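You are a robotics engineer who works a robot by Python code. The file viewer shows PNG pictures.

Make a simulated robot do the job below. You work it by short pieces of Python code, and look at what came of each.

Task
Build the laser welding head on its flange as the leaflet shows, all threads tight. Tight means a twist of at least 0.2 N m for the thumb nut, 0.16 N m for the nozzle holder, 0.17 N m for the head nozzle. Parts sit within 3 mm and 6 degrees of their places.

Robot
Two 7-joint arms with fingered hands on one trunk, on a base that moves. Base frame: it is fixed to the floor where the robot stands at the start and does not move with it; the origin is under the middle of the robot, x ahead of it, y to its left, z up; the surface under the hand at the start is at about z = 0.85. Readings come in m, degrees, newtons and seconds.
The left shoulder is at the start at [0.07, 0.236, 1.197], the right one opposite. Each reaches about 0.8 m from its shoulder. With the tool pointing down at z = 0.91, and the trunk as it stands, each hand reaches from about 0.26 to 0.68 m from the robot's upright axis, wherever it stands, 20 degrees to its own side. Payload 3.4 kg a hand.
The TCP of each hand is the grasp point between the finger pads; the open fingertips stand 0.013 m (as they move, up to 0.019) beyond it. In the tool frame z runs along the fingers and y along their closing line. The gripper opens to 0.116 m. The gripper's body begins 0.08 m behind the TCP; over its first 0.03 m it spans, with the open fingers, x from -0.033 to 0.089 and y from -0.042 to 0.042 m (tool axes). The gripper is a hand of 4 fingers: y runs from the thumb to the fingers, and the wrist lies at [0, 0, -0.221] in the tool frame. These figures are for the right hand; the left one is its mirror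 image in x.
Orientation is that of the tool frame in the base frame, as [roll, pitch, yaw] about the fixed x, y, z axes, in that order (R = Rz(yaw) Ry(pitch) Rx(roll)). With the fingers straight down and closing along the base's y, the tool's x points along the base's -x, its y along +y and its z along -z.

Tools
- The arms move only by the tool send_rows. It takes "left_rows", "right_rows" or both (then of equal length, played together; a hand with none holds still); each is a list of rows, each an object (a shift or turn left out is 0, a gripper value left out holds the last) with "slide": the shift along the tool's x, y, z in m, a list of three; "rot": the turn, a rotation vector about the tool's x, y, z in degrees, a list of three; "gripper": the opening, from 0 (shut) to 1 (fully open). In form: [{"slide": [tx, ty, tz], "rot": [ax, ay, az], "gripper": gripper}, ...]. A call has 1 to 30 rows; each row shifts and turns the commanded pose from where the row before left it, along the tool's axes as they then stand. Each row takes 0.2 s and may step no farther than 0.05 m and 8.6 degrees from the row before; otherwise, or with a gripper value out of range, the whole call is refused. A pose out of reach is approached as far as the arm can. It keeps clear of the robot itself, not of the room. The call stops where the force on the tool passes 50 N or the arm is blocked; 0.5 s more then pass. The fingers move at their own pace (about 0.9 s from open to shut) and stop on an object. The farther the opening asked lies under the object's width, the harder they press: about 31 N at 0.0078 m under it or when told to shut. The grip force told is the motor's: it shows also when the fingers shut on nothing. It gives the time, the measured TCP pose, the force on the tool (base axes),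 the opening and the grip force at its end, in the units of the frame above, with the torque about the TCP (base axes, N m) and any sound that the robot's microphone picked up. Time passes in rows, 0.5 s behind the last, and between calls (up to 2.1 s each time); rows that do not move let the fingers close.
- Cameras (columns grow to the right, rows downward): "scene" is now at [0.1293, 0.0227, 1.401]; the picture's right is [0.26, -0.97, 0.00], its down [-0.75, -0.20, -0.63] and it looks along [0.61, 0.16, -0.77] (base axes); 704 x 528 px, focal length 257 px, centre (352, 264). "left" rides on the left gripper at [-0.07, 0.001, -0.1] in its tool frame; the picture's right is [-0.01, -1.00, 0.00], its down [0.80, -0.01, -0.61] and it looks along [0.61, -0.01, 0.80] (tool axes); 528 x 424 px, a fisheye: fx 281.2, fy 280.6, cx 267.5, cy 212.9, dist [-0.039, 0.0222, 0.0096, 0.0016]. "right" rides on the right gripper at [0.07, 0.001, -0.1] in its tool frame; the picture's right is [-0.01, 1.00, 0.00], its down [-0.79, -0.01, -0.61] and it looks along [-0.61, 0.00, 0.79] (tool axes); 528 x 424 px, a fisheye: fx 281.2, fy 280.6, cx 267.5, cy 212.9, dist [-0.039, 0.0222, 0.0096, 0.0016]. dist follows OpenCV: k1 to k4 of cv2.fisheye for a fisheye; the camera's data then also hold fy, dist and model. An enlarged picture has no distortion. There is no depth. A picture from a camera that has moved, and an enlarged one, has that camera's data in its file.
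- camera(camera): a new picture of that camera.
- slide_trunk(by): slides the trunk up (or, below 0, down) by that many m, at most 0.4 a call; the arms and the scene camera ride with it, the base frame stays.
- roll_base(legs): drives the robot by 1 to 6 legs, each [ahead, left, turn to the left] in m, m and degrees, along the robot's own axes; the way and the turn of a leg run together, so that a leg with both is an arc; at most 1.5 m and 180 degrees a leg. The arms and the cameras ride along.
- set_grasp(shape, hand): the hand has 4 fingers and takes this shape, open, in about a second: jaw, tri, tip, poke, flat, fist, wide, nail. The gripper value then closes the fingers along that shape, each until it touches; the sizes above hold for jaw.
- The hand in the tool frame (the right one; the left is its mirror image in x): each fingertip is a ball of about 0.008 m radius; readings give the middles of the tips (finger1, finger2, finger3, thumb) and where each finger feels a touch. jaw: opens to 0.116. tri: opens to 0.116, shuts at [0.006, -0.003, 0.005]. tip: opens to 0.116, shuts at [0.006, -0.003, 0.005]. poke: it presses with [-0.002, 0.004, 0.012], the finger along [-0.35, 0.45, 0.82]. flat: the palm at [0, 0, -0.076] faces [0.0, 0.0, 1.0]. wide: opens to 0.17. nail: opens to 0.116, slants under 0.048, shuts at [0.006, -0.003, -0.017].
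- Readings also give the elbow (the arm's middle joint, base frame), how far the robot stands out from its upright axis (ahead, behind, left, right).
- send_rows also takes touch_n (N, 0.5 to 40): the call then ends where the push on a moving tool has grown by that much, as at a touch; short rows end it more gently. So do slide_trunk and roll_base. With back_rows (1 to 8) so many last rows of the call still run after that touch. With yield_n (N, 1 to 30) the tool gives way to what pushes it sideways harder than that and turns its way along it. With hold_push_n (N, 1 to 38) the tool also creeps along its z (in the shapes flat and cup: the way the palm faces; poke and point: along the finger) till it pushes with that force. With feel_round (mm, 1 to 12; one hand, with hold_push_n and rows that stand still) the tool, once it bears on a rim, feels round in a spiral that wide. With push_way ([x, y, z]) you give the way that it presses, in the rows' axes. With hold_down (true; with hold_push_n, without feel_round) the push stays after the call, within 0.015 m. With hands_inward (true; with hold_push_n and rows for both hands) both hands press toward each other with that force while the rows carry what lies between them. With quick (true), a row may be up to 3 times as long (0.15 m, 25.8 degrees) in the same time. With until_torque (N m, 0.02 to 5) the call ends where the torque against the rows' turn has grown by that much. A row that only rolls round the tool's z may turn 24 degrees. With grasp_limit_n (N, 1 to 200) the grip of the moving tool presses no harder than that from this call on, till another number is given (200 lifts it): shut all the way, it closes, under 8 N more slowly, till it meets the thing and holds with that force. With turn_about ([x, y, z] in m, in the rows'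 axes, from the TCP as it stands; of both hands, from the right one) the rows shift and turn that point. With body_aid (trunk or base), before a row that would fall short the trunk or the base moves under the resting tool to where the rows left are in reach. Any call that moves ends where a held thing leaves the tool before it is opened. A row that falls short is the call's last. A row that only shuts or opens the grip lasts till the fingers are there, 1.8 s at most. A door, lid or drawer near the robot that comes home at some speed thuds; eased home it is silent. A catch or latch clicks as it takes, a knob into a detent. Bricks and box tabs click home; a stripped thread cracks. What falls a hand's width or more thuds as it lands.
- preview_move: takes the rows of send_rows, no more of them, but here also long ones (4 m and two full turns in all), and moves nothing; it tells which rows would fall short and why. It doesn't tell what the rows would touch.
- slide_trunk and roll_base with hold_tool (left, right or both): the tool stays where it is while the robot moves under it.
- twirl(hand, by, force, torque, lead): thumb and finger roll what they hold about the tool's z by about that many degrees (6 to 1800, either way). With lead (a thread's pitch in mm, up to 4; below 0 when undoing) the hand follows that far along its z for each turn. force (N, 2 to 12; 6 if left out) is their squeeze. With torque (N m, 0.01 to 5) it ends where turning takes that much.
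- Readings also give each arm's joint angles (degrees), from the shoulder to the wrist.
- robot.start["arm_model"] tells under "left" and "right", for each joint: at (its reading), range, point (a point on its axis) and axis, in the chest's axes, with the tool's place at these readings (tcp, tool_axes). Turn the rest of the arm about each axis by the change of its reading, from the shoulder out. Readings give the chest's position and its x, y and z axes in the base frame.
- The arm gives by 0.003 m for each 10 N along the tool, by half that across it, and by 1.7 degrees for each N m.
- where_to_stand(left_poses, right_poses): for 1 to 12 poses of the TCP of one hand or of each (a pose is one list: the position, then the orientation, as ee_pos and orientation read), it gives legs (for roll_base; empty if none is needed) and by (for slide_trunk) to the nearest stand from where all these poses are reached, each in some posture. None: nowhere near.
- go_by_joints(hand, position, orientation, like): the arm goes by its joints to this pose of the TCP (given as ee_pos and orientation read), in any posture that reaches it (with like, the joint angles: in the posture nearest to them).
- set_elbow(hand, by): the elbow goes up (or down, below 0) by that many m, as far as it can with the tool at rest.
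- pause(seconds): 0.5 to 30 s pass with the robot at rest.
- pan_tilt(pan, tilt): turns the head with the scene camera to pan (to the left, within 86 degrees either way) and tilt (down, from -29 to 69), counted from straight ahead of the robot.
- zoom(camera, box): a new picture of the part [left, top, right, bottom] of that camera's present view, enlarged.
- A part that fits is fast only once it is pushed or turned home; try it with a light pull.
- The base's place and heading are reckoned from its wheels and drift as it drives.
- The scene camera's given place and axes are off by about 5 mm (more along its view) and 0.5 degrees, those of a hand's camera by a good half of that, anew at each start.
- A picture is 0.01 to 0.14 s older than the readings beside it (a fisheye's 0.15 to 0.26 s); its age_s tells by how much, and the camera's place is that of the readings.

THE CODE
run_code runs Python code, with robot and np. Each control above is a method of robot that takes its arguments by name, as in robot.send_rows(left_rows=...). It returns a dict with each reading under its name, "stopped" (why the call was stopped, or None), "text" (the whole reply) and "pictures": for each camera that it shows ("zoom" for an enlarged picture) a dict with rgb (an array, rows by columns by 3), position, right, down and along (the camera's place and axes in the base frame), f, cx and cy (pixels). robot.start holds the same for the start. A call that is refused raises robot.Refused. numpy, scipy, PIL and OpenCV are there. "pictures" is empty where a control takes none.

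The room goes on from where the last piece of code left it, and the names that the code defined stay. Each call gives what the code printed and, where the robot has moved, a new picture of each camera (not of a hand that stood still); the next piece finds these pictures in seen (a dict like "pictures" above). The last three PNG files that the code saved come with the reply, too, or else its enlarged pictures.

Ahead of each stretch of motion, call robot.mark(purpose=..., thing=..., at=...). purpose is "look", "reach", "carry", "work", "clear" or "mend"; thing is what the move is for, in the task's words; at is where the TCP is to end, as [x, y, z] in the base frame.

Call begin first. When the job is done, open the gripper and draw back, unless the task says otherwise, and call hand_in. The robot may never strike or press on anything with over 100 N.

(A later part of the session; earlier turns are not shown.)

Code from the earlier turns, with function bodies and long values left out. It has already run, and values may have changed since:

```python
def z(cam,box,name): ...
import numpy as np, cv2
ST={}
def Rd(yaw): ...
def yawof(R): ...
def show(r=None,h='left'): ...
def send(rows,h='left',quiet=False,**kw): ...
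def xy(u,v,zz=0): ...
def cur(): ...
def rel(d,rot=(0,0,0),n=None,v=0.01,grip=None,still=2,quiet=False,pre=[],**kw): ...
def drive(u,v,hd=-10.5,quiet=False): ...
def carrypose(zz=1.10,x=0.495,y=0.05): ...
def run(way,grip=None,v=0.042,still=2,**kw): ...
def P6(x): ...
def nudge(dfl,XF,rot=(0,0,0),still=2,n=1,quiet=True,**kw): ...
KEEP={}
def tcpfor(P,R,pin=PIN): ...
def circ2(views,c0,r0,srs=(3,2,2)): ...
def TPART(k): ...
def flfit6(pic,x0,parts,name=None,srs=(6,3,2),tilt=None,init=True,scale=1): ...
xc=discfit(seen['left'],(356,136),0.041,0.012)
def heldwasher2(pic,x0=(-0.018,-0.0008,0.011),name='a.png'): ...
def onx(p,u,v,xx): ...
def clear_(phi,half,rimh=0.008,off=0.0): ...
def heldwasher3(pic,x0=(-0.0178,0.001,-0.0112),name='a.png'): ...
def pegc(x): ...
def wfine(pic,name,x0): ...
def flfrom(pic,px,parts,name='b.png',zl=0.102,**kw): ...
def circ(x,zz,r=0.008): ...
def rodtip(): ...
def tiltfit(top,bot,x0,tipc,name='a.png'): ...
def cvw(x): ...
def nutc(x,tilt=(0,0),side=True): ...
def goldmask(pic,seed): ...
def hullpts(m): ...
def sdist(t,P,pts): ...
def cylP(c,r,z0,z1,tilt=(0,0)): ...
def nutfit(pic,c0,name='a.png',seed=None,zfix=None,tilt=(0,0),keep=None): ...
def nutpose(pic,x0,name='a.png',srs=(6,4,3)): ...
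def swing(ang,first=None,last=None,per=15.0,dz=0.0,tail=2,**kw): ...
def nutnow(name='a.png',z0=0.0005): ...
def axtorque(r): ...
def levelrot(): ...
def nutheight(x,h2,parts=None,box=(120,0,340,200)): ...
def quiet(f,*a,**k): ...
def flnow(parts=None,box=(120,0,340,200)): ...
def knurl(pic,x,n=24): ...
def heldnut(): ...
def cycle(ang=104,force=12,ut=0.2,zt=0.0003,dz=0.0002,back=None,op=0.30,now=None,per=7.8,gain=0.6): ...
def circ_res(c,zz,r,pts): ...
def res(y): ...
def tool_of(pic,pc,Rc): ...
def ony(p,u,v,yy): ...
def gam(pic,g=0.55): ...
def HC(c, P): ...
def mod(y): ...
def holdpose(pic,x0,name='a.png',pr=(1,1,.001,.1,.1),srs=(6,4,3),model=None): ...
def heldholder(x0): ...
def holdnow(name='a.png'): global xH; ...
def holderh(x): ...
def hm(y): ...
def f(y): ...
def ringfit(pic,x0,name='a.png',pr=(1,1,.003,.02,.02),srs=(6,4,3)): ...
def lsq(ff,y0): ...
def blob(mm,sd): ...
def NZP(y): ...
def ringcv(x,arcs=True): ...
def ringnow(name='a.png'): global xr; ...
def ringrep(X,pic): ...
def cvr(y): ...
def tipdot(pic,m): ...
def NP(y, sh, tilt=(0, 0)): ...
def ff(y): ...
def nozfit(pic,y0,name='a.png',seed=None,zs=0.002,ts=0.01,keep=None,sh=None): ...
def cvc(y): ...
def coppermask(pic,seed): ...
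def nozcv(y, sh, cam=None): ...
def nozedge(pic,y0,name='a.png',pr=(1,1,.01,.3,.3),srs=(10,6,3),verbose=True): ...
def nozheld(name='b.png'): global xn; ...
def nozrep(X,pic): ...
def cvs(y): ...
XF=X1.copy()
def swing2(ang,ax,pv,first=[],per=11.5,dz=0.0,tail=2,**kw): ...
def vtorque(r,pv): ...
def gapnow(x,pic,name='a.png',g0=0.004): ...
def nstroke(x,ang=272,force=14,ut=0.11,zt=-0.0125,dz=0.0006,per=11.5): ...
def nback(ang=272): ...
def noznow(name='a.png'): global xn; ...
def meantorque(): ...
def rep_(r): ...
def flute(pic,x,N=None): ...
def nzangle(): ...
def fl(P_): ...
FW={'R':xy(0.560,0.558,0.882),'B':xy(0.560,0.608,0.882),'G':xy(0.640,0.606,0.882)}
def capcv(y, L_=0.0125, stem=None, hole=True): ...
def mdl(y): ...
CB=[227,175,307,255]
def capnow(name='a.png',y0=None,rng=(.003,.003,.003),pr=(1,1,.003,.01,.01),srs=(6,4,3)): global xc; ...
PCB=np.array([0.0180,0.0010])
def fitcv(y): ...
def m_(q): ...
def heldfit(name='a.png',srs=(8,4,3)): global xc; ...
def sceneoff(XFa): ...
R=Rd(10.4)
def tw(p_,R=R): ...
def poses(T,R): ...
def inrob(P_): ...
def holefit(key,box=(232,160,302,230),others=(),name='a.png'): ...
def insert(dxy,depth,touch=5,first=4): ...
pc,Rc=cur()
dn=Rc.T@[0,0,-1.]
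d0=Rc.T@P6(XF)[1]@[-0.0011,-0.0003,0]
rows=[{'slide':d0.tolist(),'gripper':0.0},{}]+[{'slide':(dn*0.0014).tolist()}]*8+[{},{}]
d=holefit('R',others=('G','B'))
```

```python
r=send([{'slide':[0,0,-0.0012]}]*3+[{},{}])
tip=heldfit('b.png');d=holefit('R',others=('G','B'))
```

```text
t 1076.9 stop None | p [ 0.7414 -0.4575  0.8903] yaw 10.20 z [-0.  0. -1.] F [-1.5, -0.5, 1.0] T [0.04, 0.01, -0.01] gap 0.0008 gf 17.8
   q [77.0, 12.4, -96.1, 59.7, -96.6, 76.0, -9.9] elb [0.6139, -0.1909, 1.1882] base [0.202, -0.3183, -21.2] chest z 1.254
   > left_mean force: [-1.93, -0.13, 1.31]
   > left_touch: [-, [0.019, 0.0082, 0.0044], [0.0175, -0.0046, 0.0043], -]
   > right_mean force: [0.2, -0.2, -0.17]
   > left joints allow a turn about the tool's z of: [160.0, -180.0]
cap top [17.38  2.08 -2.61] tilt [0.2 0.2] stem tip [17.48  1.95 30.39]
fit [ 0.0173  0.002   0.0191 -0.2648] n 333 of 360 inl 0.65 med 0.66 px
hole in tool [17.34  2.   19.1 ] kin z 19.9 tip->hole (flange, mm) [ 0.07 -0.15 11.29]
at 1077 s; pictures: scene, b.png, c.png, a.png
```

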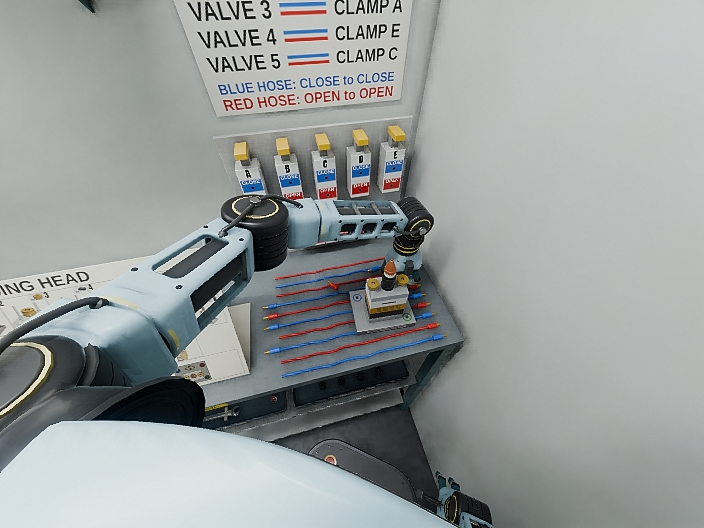

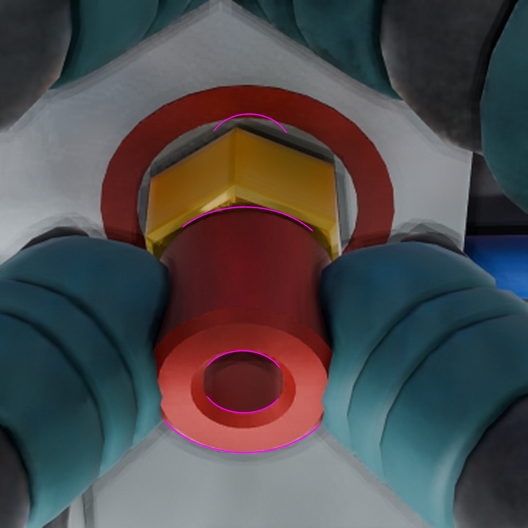

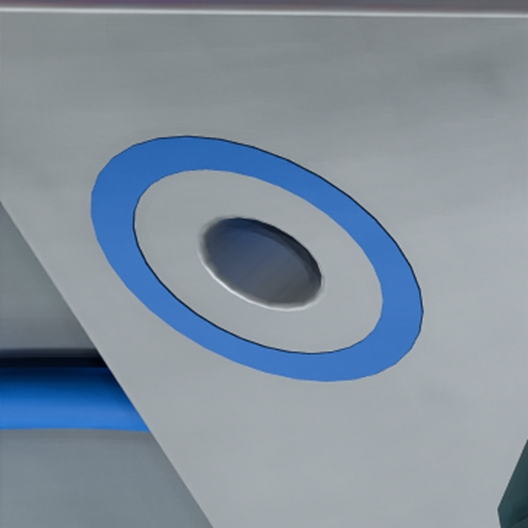

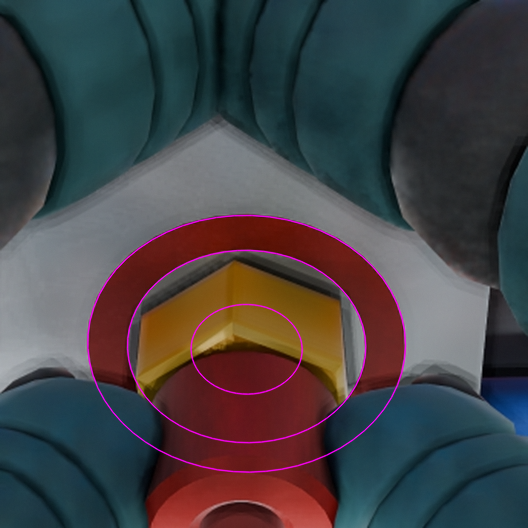

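```python
r=send([{'slide':[0,0,-0.001]}]*3+[{},{}])
tip=heldfit('b.png');d=holefit('R',others=('G','B'))
```

```text
t 1078.0 stop None | p [ 0.7408 -0.4567  0.8915] yaw 10.20 z [ 0.0017  0.0003 -1.    ] F [-1.4, 0.9, -4.7] T [0.0, -0.09, -0.01] gap 0.0007 gf 18.0
   q [77.2, 12.5, -96.2, 60.3, -96.8, 76.1, -9.4] elb [0.613, -0.1909, 1.192] base [0.202, -0.3183, -21.2] chest z 1.2522
   > left_mean force: [-1.72, 1.62, -4.28]
   > left_touch: [-, [0.018, 0.0079, 0.0031], [0.0179, -0.0052, 0.0034], -]
   > right_mean force: [0.35, -0.28, -0.01]
   > left joints allow a turn about the tool's z of: [160.0, -180.0]
cap top [17.25  2.21 -1.72] tilt [0.4 0.4] stem tip [17.5   2.   31.27]
fit [ 0.0173  0.002   0.0196 -0.4282] n 337 of 360 inl 0.61 med 0.73 px
hole in tool [17.27  1.96 19.61] kin z 19.7 tip->hole (flange, mm) [-0.06 -0.23 11.66]
at 1078 s; pictures: scene, b.png, c.png, a.png
```

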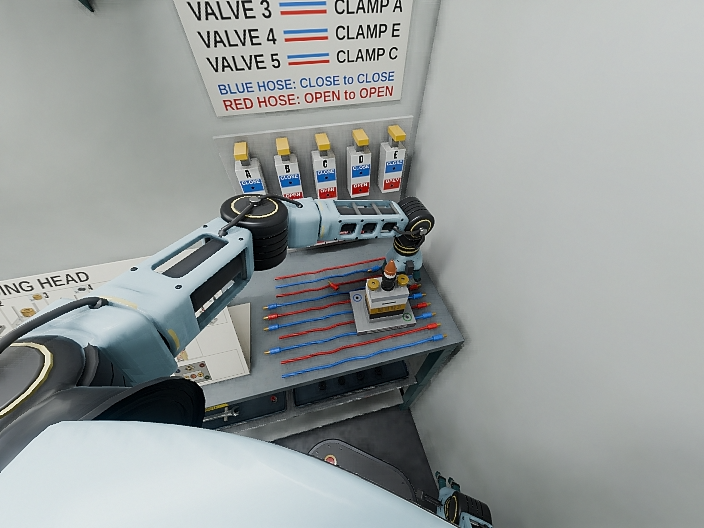

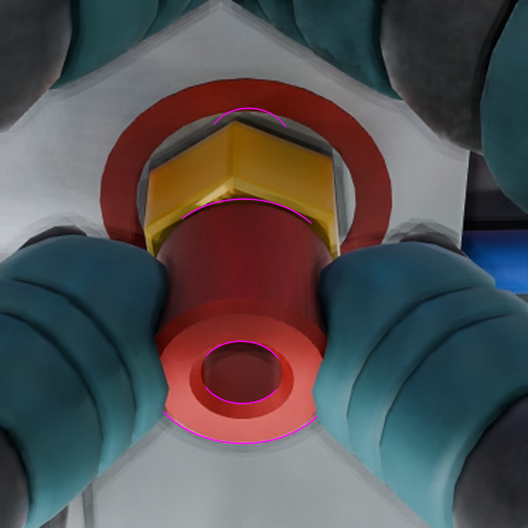

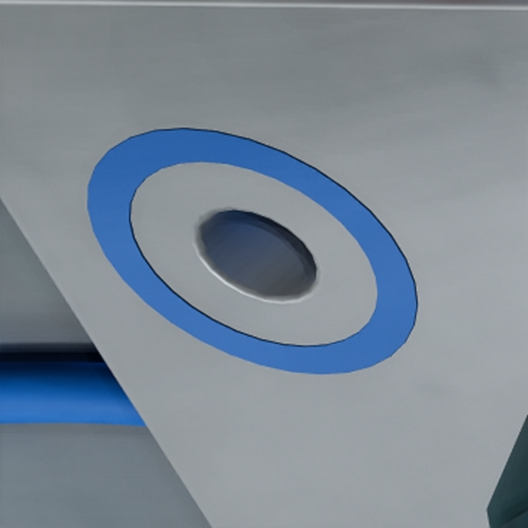

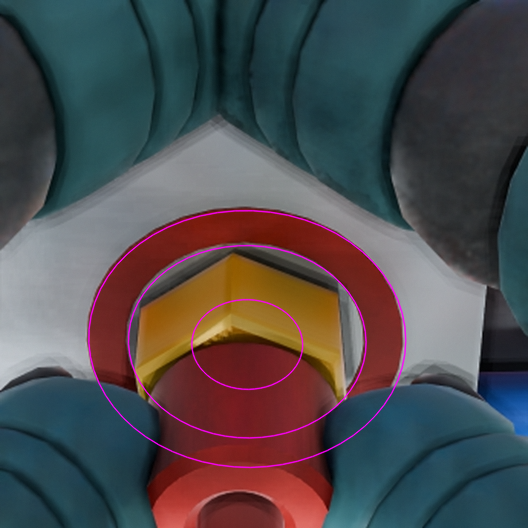

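```python
cp=carrypose(1.135,0.47,0.06)
robot.mark(purpose='clear',thing='red fitting',at=[float(a) for a in cp])
r=send([{'gripper':0.22},{}],quiet=True,grasp_limit_n=10)
pc,Rc=cur()
r=run([(pc+[0,0,0.022],R),(tw([-0.057,-0.064,0.08]),R),(tw([-0.055,-0.062,0.19]),R),(cp,Rd(-25))],v=0.042,still=0)
if r and not r['stopped']:
    robot.mark(purpose='reach',thing='blue fitting',at=[float(a) for a in FW['B']])
    r=drive(0.075,0.125)
```

```text
q end [ 99.  24. -82.  90. -82. 101. -27.] q2max 24 q1min 77 q4max 90 q5min -97 q6max 101 q7 -27..-9 elbow vmax -0.294 err 0.0000 leaf 0.310
   12 every row is in reach
t 1082.9 stop None | p [ 0.663  -0.4315  1.1373] yaw -24.90 z [ 0.0007  0.0016 -1.    ] F [-0.3, 0.3, 0.6] T [-0.02, 0.0, 0.02] gap 0.0254 gf 0.1
   q [98.4, 24.2, -81.9, 90.2, -82.2, 101.5, -26.6] elb [0.6259, -0.1335, 1.2952] base [0.202, -0.3184, -21.2] chest z 1.2538
   > left joints allow a turn about the tool's z of: [140.0, -200.0]
   cam-pose [ 0.6632 -0.4324  1.1372] yaw -24.89 z [-0.0007 -0.0004 -1.    ]
base [0.0732 0.1095] -10.4 stop None t 1086.2 []
at 1086 s; pictures: scene, right, left
```

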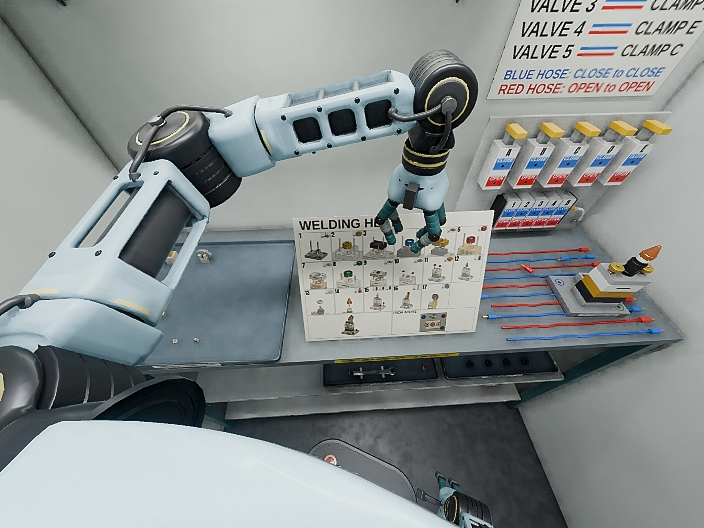

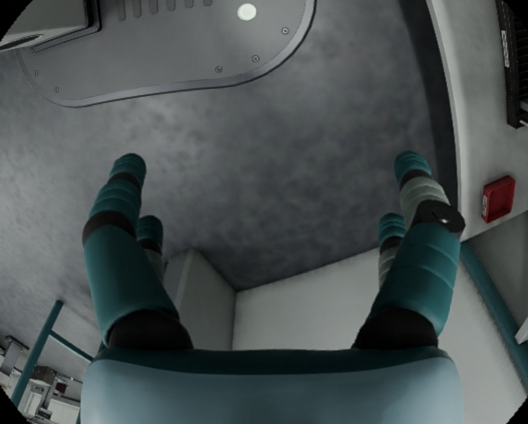

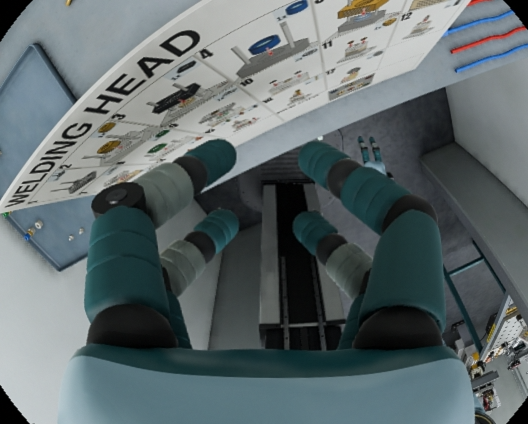

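```python
FW={'B':xy(0.557,0.606,0.8806),'G':xy(0.637,0.604,0.8806)}
PINB=np.array([0.0180,0.0010,0.0048])
R=Rd(-35);T=tcpfor(FW['B'],R,PINB)
way=[(xy(0.52,0.31,1.11),Rd(-25)),(T+[0,0,.11],R),(T+[0,0,.032],R)]
r=run(way,grip=0.22)
CB0=CB;CB=[232,155,302,225]
pc,Rc=cur();h_=capnow(y0=[*PCB,pc[2]-0.8871,0,0],rng=(.009,.009,0.001),pr=(1,1,.001,.003,.003));CB=CB0
```

```text
q end [  90.  113. -110.   88.  -89.   70. -140.] q2max 119 q1min 90 q4max 132 q5min -91 q6max 104 q7 -140..-27 elbow vmax 0.566 err 0.0000 leaf 0.054
   20 every row is in reach
t 1091.6 stop None | p [0.3981 0.7177 0.9205] yaw -34.90 z [ 0.0004 -0.0024 -1.    ] F [0.7, -0.9, -0.2] T [0.01, -0.01, 0.04] gap 0.0253 gf 0.1
   q [86.7, 112.0, -107.4, 88.0, -88.0, 69.7, -139.0] elb [0.128, 0.6206, 1.2447] base [0.0424, 0.1248, -10.4] chest z 1.2527
   > left_mean force: [0.52, -0.03, -0.5]
   > right_mean force: [-0.1, -0.01, -0.05]
   > left joints allow a turn about the tool's z of: [30.0, -310.0]
   cam-pose [0.3974 0.7174 0.9202] yaw -34.89 z [ 0.0004 -0.0032 -1.    ]
cap top [17.74  2.81 31.77] tilt [-0.2  0.5]
at 1092 s; pictures: scene, left, a.png
```

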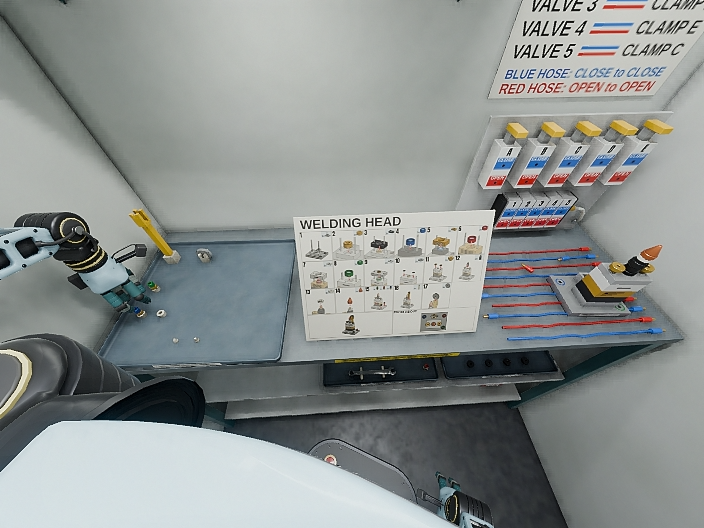

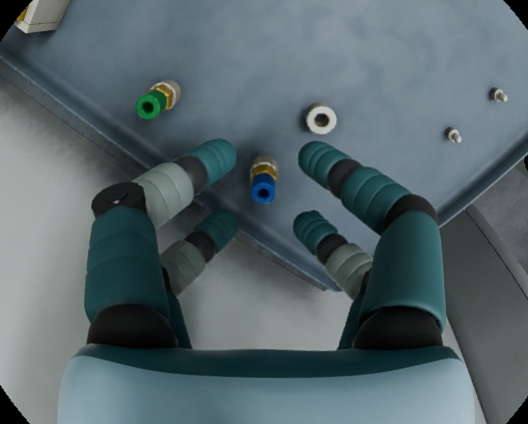

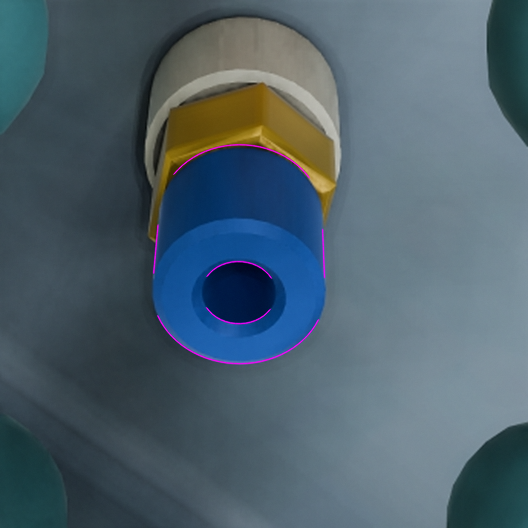

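```python
KEEP['bluehover']=seen['left'];KEEP['post_s']=z('scene',[118,200,228,283],'b.png')
r=rel([-0.0006,0.0014,0.0333],n=5,grip=0.185)
h_=capnow(y0=[*PCB,-0.0015,0,0])
```

```text
t 1093.1 stop None | p [0.3946 0.7189 0.8846] yaw -34.90 z [ 0.0004 -0.0024 -1.    ] F [-0.9, 0.4, 0.2] T [0.0, 0.03, -0.01] gap 0.0218 gf 0.1
   q [85.4, 108.9, -113.2, 84.9, -85.6, 62.7, -139.9] elb [0.1412, 0.6182, 1.2431] base [0.0424, 0.1248, -10.4] chest z 1.2527
   > left_mean force: [0.36, -0.44, -0.13]
   > right_mean force: [0.04, -0.2, -0.26]
   > left joints allow a turn about the tool's z of: [30.0, -310.0]
cap top [15.68  2.86 -1.28] tilt [0.  0.5]
at 1093 s; pictures: scene, left, b.png, a.png
```

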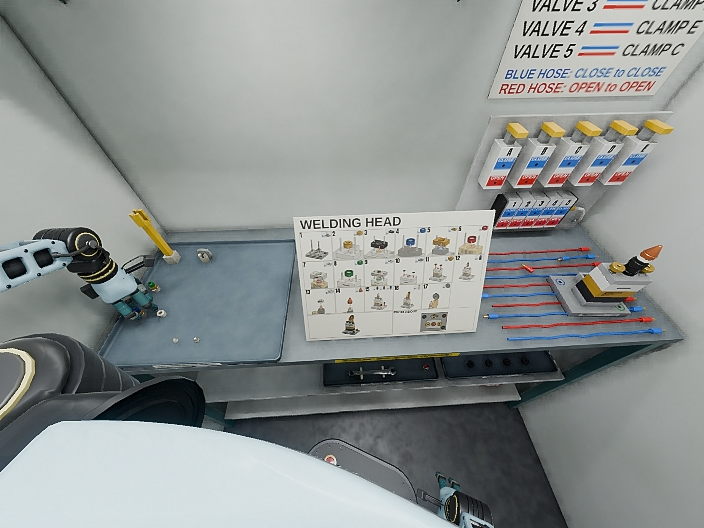

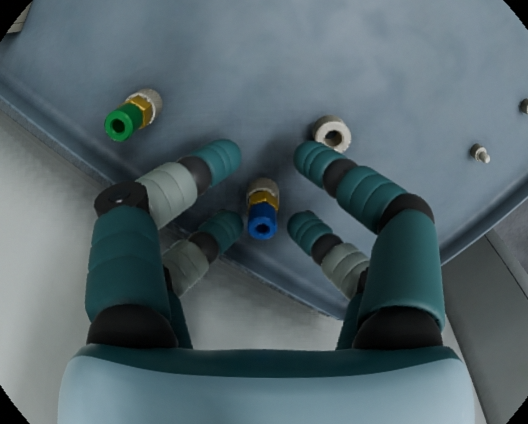

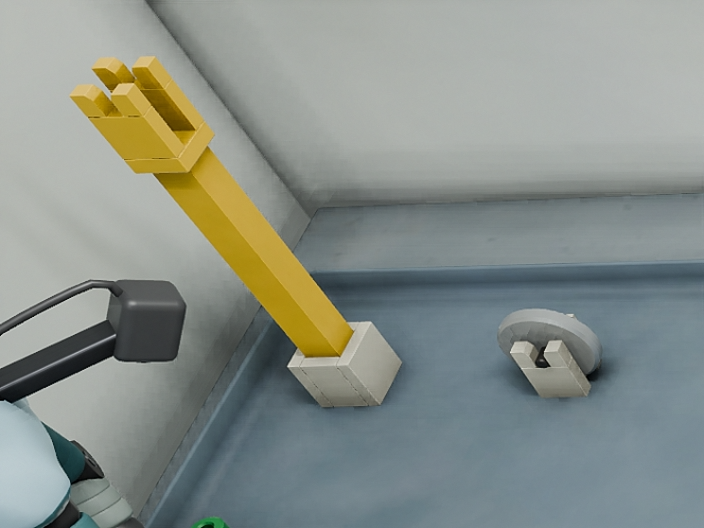

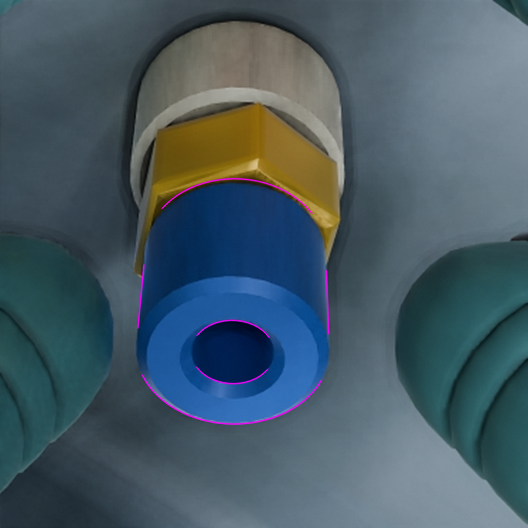

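```python
PCB=np.array([0.0184,0.0012])
def centre_and_take(thing,at,gain=0.8):
    global h_
    d=(xc[:2]-PCB)*gain
    r=send([{'slide':[d[0],d[1],float(np.clip(xc[2]+0.0015,-0.002,0.002))]},{},{}],quiet=True)
    h_=capnow('b.png',y0=[*PCB,-0.0015,xc[3],xc[4]]);d=(xc[:2]-PCB)
    if np.abs(d).max()>0.002: print('off',d);return None
    first=[{'slide':[d[0]*0.7,d[1]*0.7,0]}] if np.abs(d).max()>0.0006 else []
    r=send(first+[{'gripper':0.0},{},{}],grasp_limit_n=10);h_=capnow('b.png',pr=(1,1,.003,.1,.1))
    if not(r.get('left_touch') and r['left_touch'][1] and r['left_touch'][2]): return None
    robot.mark(purpose='carry',thing=thing,at=at)
    up=cur()[1].T@[0,0,1.]
    r=send([{'slide':(up*s_).tolist()} for s_ in (0.003,0.006,0.009,0.012)]+[{}],touch_n=8,quiet=True);print(r['stopped'],r['left_ee_pos'])
    return r
r=centre_and_take('blue fitting',[0.72,-0.345,0.89])
if r: tip=heldfit()
```

```text
cap top [17.78  2.17 -2.87] tilt [-0.   0.7]
t 1095.5 stop None | p [0.3995 0.7202 0.8848] yaw -34.90 z [ 0.0004 -0.0024 -1.    ] F [0.0, 0.4, -1.2] T [0.02, 0.02, -0.02] gap 0.0027 gf 9.0
   q [85.4, 108.2, -113.1, 84.3, -85.4, 62.8, -139.9] elb [0.1444, 0.6208, 1.2463] base [0.0424, 0.1248, -10.4] chest z 1.2527
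   > left_mean force: [-0.01, -0.09, -0.3]
   > left_touch: [-, [0.0192, 0.0067, 0.004], [0.0182, -0.0056, 0.0043], -]
   > right_mean force: [0.0, 0.29, 0.14]
   > left joints allow a turn about the tool's z of: [30.0, -310.0]
cap top [18.23  1.55 -3.16] tilt [0.1 0.8]
None [0.3984, 0.7217, 0.9137]
cap top [18.31  1.48 -2.78] tilt [-0.5  0.5] stem tip [18.62  1.75 30.22]
at 1098 s; pictures: scene, left, b.png, a.png
```

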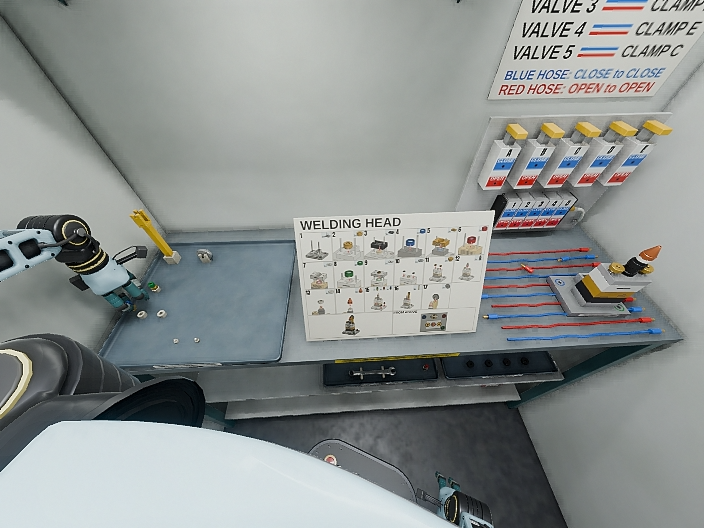

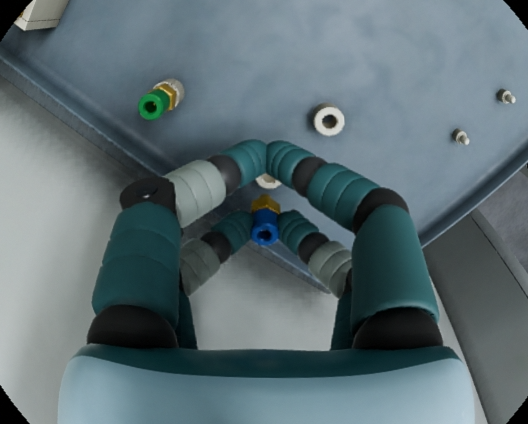

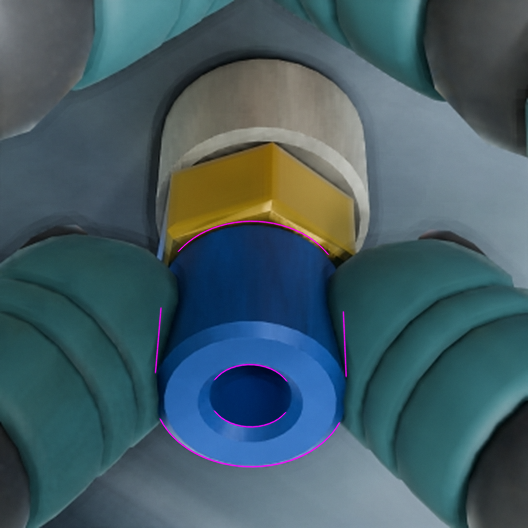

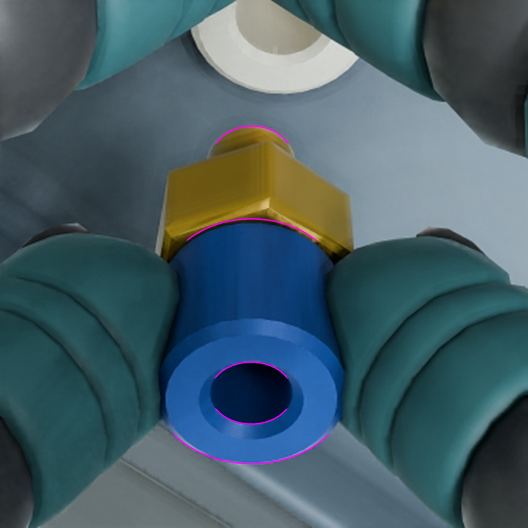

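```python
r=run([(xy(0.54,0.47,1.02),Rd(-15)),(xy(0.52,0.30,1.11),Rd(0)),(carrypose(1.135,0.47,0.06),Rd(10))],v=0.042,still=0)
tip=heldfit()
if not r['stopped'] and abs(xc[0]-0.0183)<0.0015:
    r=drive(0.10,-0.36)
    tip=heldfit()
    d=sceneoff(XF)-P6(XF)[1]@[0.0037,-0.0048,0];print(d)
    pc,Rc=cur();print(fl(pc+Rc@tip),yawof(Rc))
```

```text
q end [ 99.  24. -83.  90. -82. 101.  -2.] q2max 119 q1min 86 q4max 131 q5min -91 q6max 103 q7 -138..-2 elbow vmax 0.569 err 0.0000 leaf 0.060
   19 every row is in reach
t 1102.6 stop None | p [0.5118 0.0958 1.1343] yaw 9.80 z [-0.0012  0.0069 -1.    ] F [-0.2, -0.1, -0.2] T [0.0, -0.02, 0.01] gap 0.0023 gf 10.0
   q [99.1, 23.7, -83.1, 91.0, -81.6, 100.6, -1.4] elb [0.4236, 0.3838, 1.2986] base [0.0424, 0.1248, -10.4] chest z 1.2531
   > left_touch: [-, [0.0189, 0.0068, 0.004], [0.0184, -0.006, 0.0047], -]
   > left joints allow a turn about the tool's z of: [170.0, -170.0]
   cam-pose [0.5128 0.0953 1.1345] yaw 9.73 z [ 0.0027  0.0068 -1.    ]
cap top [17.74  1.5  -2.86] tilt [-0.8  0.4] stem tip [17.99  1.95 30.14]
base [ 0.1031 -0.3623] -10.3 stop None t 1106.2 []
cap top [17.64  1.5  -2.97] tilt [-0.7  0.5] stem tip [17.91  1.92 30.03]
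G score 0.99 off (flange, mm) [ 1.1 -2.2  0. ]
B score 0.98 off (flange, mm) [ 2.3 -1.4  0. ]
[-0.0026 -0.0025  0.    ]
[ 61.5   6.  214.1] 9.975617237893198
at 1106 s; pictures: scene, right, left, a.png, c.png
```

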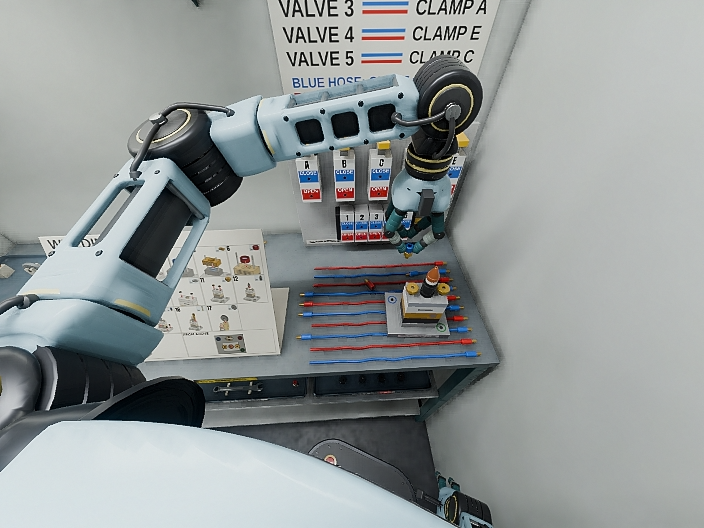

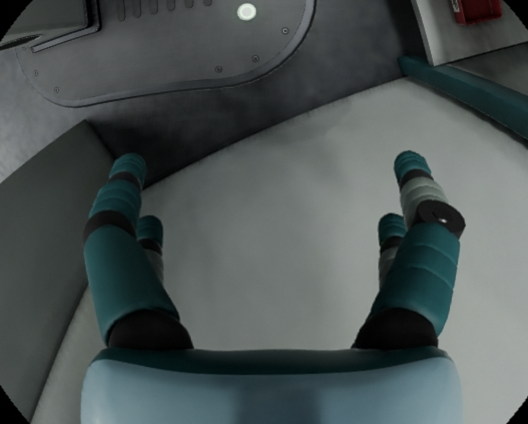

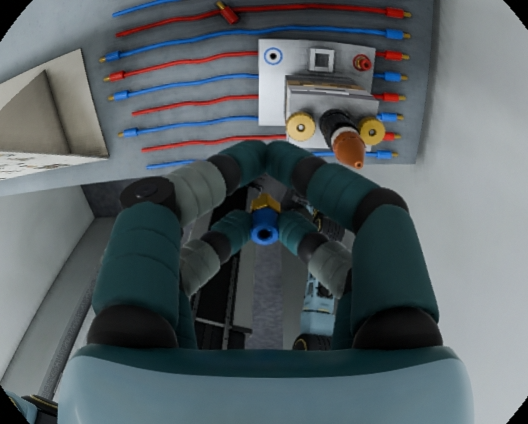

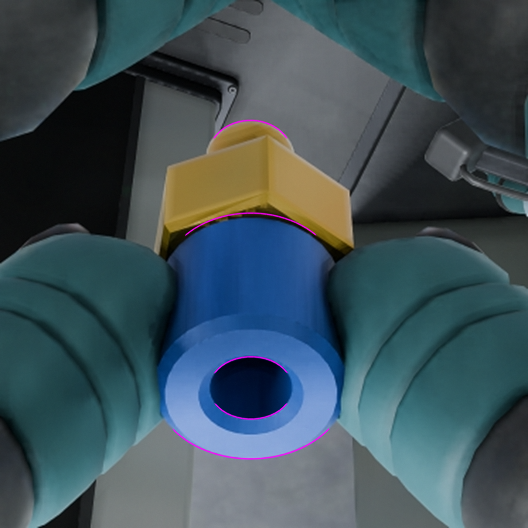

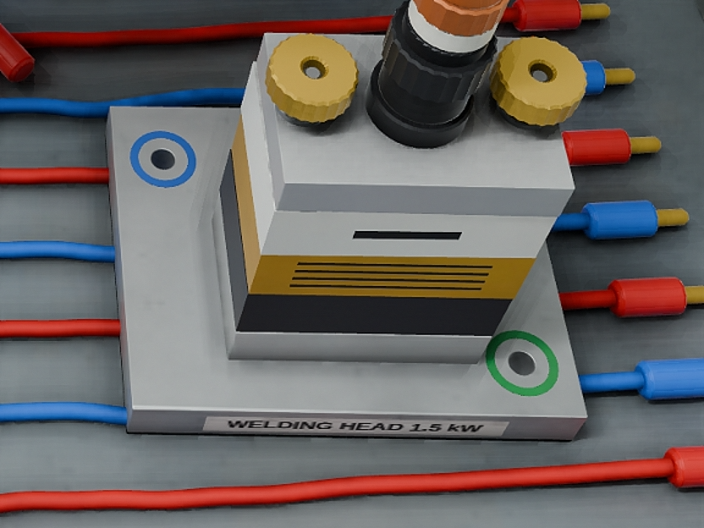

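```python
XF[:2]+=d[:2];c_,R_=P6(XF);R=Rd(10.2)
def tw(p_,Rt=None): return c_+R_@np.array(p_)-(R if Rt is None else Rt)@tip
way=[(tw([0.060,-0.045,0.205]),R),(tw([0.057,-0.064,0.16]),R),(tw([0.057,-0.061,0.04]),R),(tw([0.057,-0.055,-0.008]),R)]
robot.mark(purpose='carry',thing='blue fitting',at=[float(a) for a in tw([0.057,-0.052,-0.031])])
r=run(way,v=0.030)
if r:
    tip=heldfit('b.png');d=holefit('B')
```

```text
q end [ 79.  19. -96.  74. -98.  78. -13.] q2max 24 q1min 79 q4max 91 q5min -98 q6max 100 q7 -14..-2 elbow vmax -0.214 err 0.0000 leaf 0.227
   11 every row is in reach
t 1108.9 stop None | p [ 0.7174 -0.3463  0.9111] yaw 9.90 z [-0.0034 -0.0006 -1.    ] F [0.2, 0.9, -0.6] T [0.02, -0.01, -0.02] gap 0.0023 gf 10.6
   q [78.6, 19.7, -95.1, 74.7, -98.1, 78.6, -13.6] elb [0.5722, -0.0867, 1.1989] base [0.1934, -0.3234, -10.3] chest z 1.254
   > left_mean force: [-0.18, -0.11, -0.52]
   > left_touch: [-, [0.0187, 0.0064, 0.0034], [0.0171, -0.0057, 0.0038], -]
   > right_mean force: [0.31, 0.16, 0.18]
   > left joints allow a turn about the tool's z of: [150.0, -190.0]
   cam-pose [ 0.7162 -0.3471  0.9121] yaw 9.98 z [-0.0012 -0.     -1.    ]
cap top [17.81  1.45 -2.71] tilt [-0.8  0.5] stem tip [18.11  1.9  30.29]
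fit [0.0172 0.0008 0.0424 0.0022] n 70 of 120 inl 0.79 med 0.41 px
hole in tool [17.21  0.83 42.43] kin z 42.7 tip->hole (flange, mm) [ -1.07  -0.88 -12.14]
at 1109 s; pictures: scene, left, b.png, a.png
```

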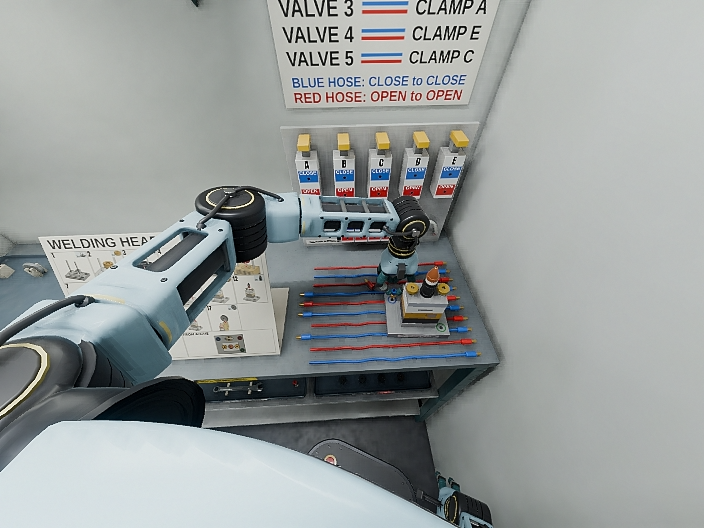

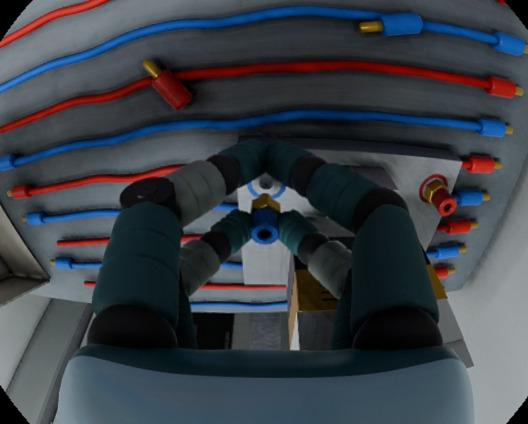

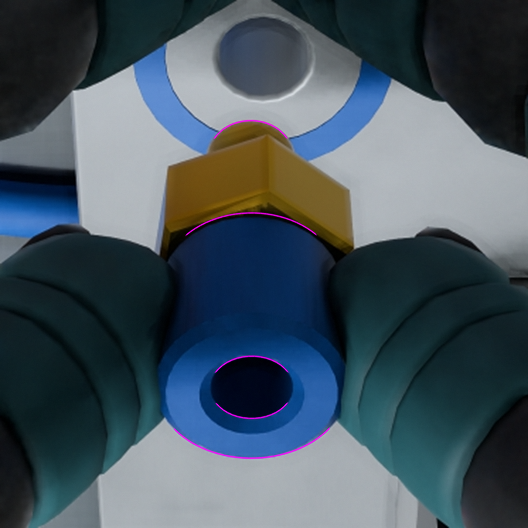

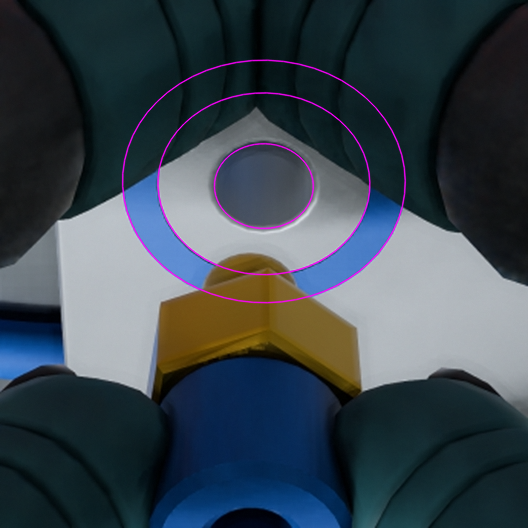

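```python
r=nudge([d[0]*0.8,d[1]*0.8,d[2]+0.0032],XF,n=3)
tip=heldfit('b.png');d=holefit('B')
```

```text
cap top [17.8   1.43 -2.72] tilt [-1.1  0.5] stem tip [18.1   2.04 30.28]
fit [ 0.0184  0.0025  0.0328 -0.0001] n 102 of 120 inl 0.86 med 0.25 px
hole in tool [18.44  2.47 32.78] kin z 32.2 tip->hole (flange, mm) [ 0.43  0.33 -2.5 ]
at 1110 s; pictures: scene, left, b.png, a.png
```

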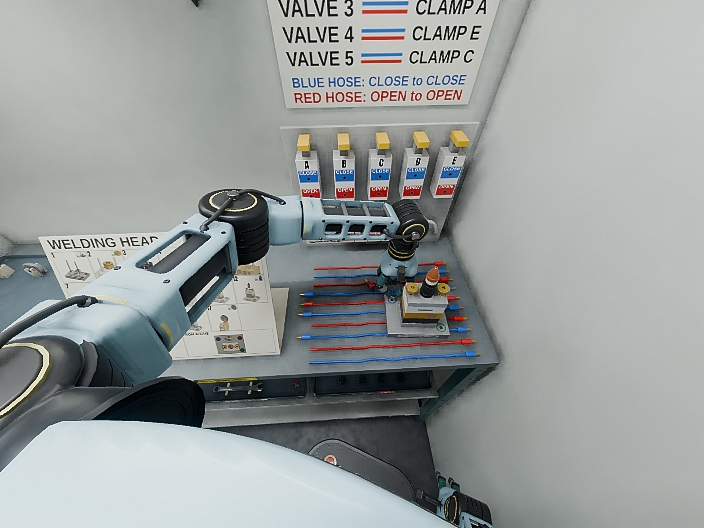

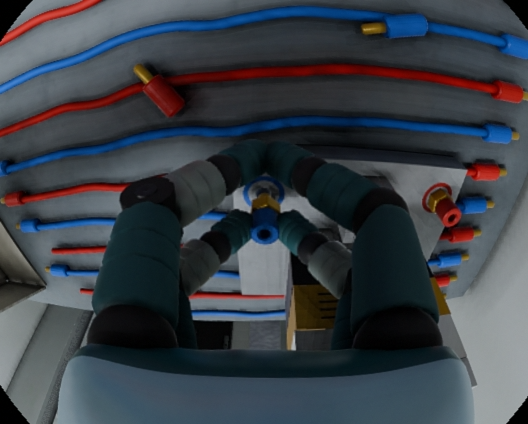

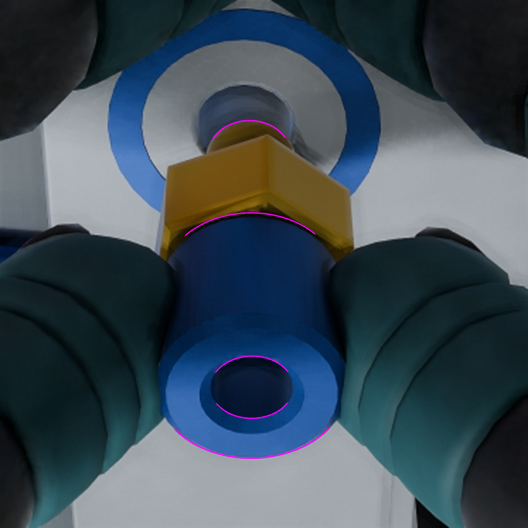

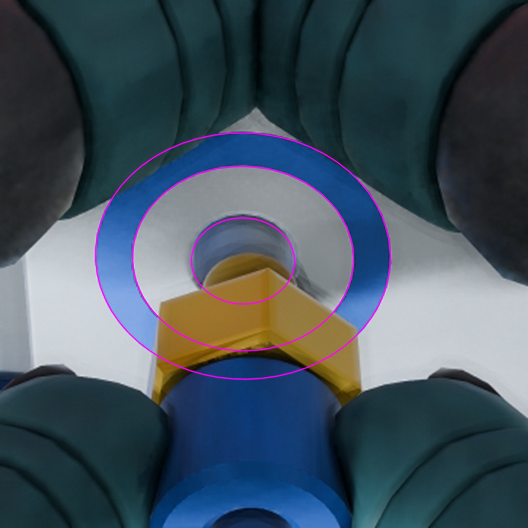

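```python
r=insert([0.0003,0.0003],0.013)
tip=heldfit('b.png');d=holefit('B')
```

```text
t 1112.0 stop stopped in row 8 (left hand): the force on the tool changed by as much as was asked; the commanded pose now lies on the row's line, as far along as the tool got | p [ 0.7194 -0.3488  0.8974] yaw 9.80 z [-0.0034 -0.0006 -1.    ] F [0.0, 1.5, 3.0] T [0.03, 0.04, 0.0] gap 0.0023 gf 10.0
   q [77.3, 18.3, -95.6, 72.2, -98.6, 77.3, -14.5] elb [0.5691, -0.0923, 1.1907] base [0.1934, -0.3233, -10.3] chest z 1.254
   > left_touch: [-, [0.019, 0.006, 0.0041], [0.019, -0.0061, 0.0038], -]
   > left joints allow a turn about the tool's z of: [150.0, -190.0]
   > stopped in row 8 (left hand): the force on the tool changed by as much as was asked; the commanded pose now lies on the row's line, as far along as the tool got
cap top [17.5   1.42 -4.18] tilt [-1.8 -2.1] stem tip [16.28  2.44 28.78]
fit [ 0.0178  0.0035  0.0269 -0.0005] n 101 of 120 inl 0.89 med 0.25 px
hole in tool [17.83  3.54 26.93] kin z 27.8 tip->hole (flange, mm) [1.12 1.54 1.85]
at 1112 s; pictures: scene, left, b.png, a.png
```

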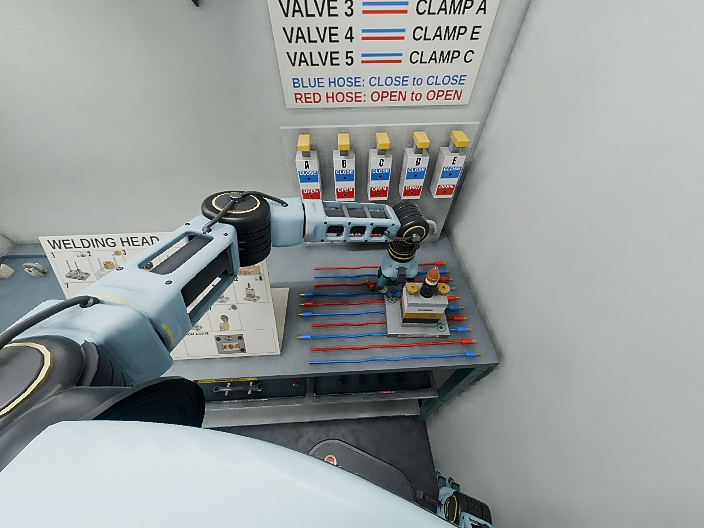

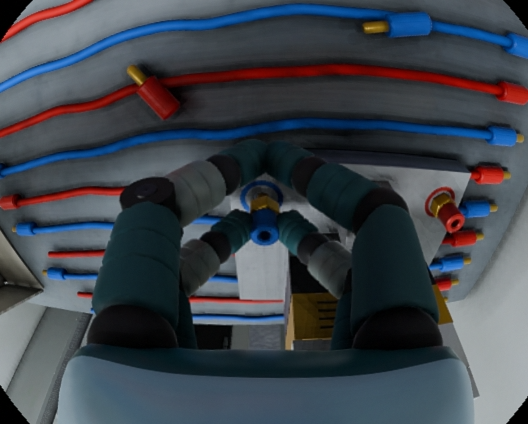

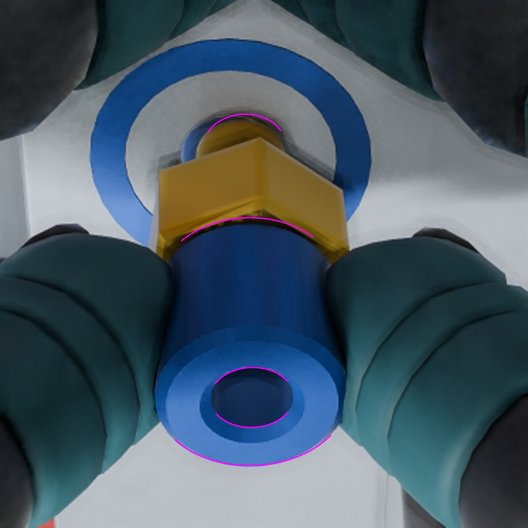

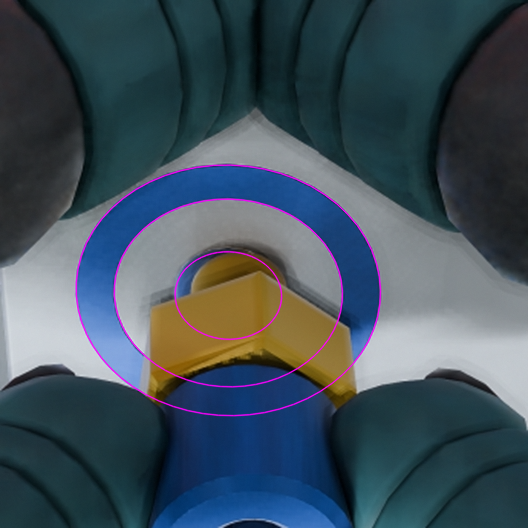

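```python
pc,Rc=cur();dn=Rc.T@[0,0,-1.];d0=Rc.T@P6(XF)[1]@[0.0018,0.0002,0.0003]
rows=[{'slide':d0.tolist()},{}]+[{'slide':(dn*0.0012).tolist()}]*5+[{},{}]
r=send(rows,touch_n=6)
tip=heldfit('b.png');d=holefit('B')
```

```text
t 1114.0 stop None | p [ 0.7181 -0.3472  0.8921] yaw 9.80 z [-0.0017 -0.0003 -1.    ] F [-0.4, 0.0, -0.5] T [0.03, 0.0, 0.01] gap 0.0022 gf 9.6
   q [76.8, 18.8, -96.0, 72.7, -99.1, 76.6, -14.2] elb [0.5713, -0.0892, 1.1866] base [0.1934, -0.3234, -10.3] chest z 1.254
   > left_mean force: [0.26, -0.01, -0.02]
   > left_touch: [-, [0.019, 0.0072, 0.0036], [0.0179, -0.0062, 0.0056], -]
   > right_mean force: [-0.1, -0.28, 0.26]
   > left joints allow a turn about the tool's z of: [150.0, -190.0]
cap top [17.19  1.49 -3.61] tilt [-1.5 -0.9] stem tip [16.67  2.37 29.37]
fit [ 0.0172  0.0014  0.0216 -0.0007] n 93 of 120 inl 0.88 med 0.24 px
hole in tool [17.24  1.35 21.59] kin z 23.1 tip->hole (flange, mm) [-1.    0.57  7.79]
at 1114 s; pictures: scene, left, b.png, a.png
```

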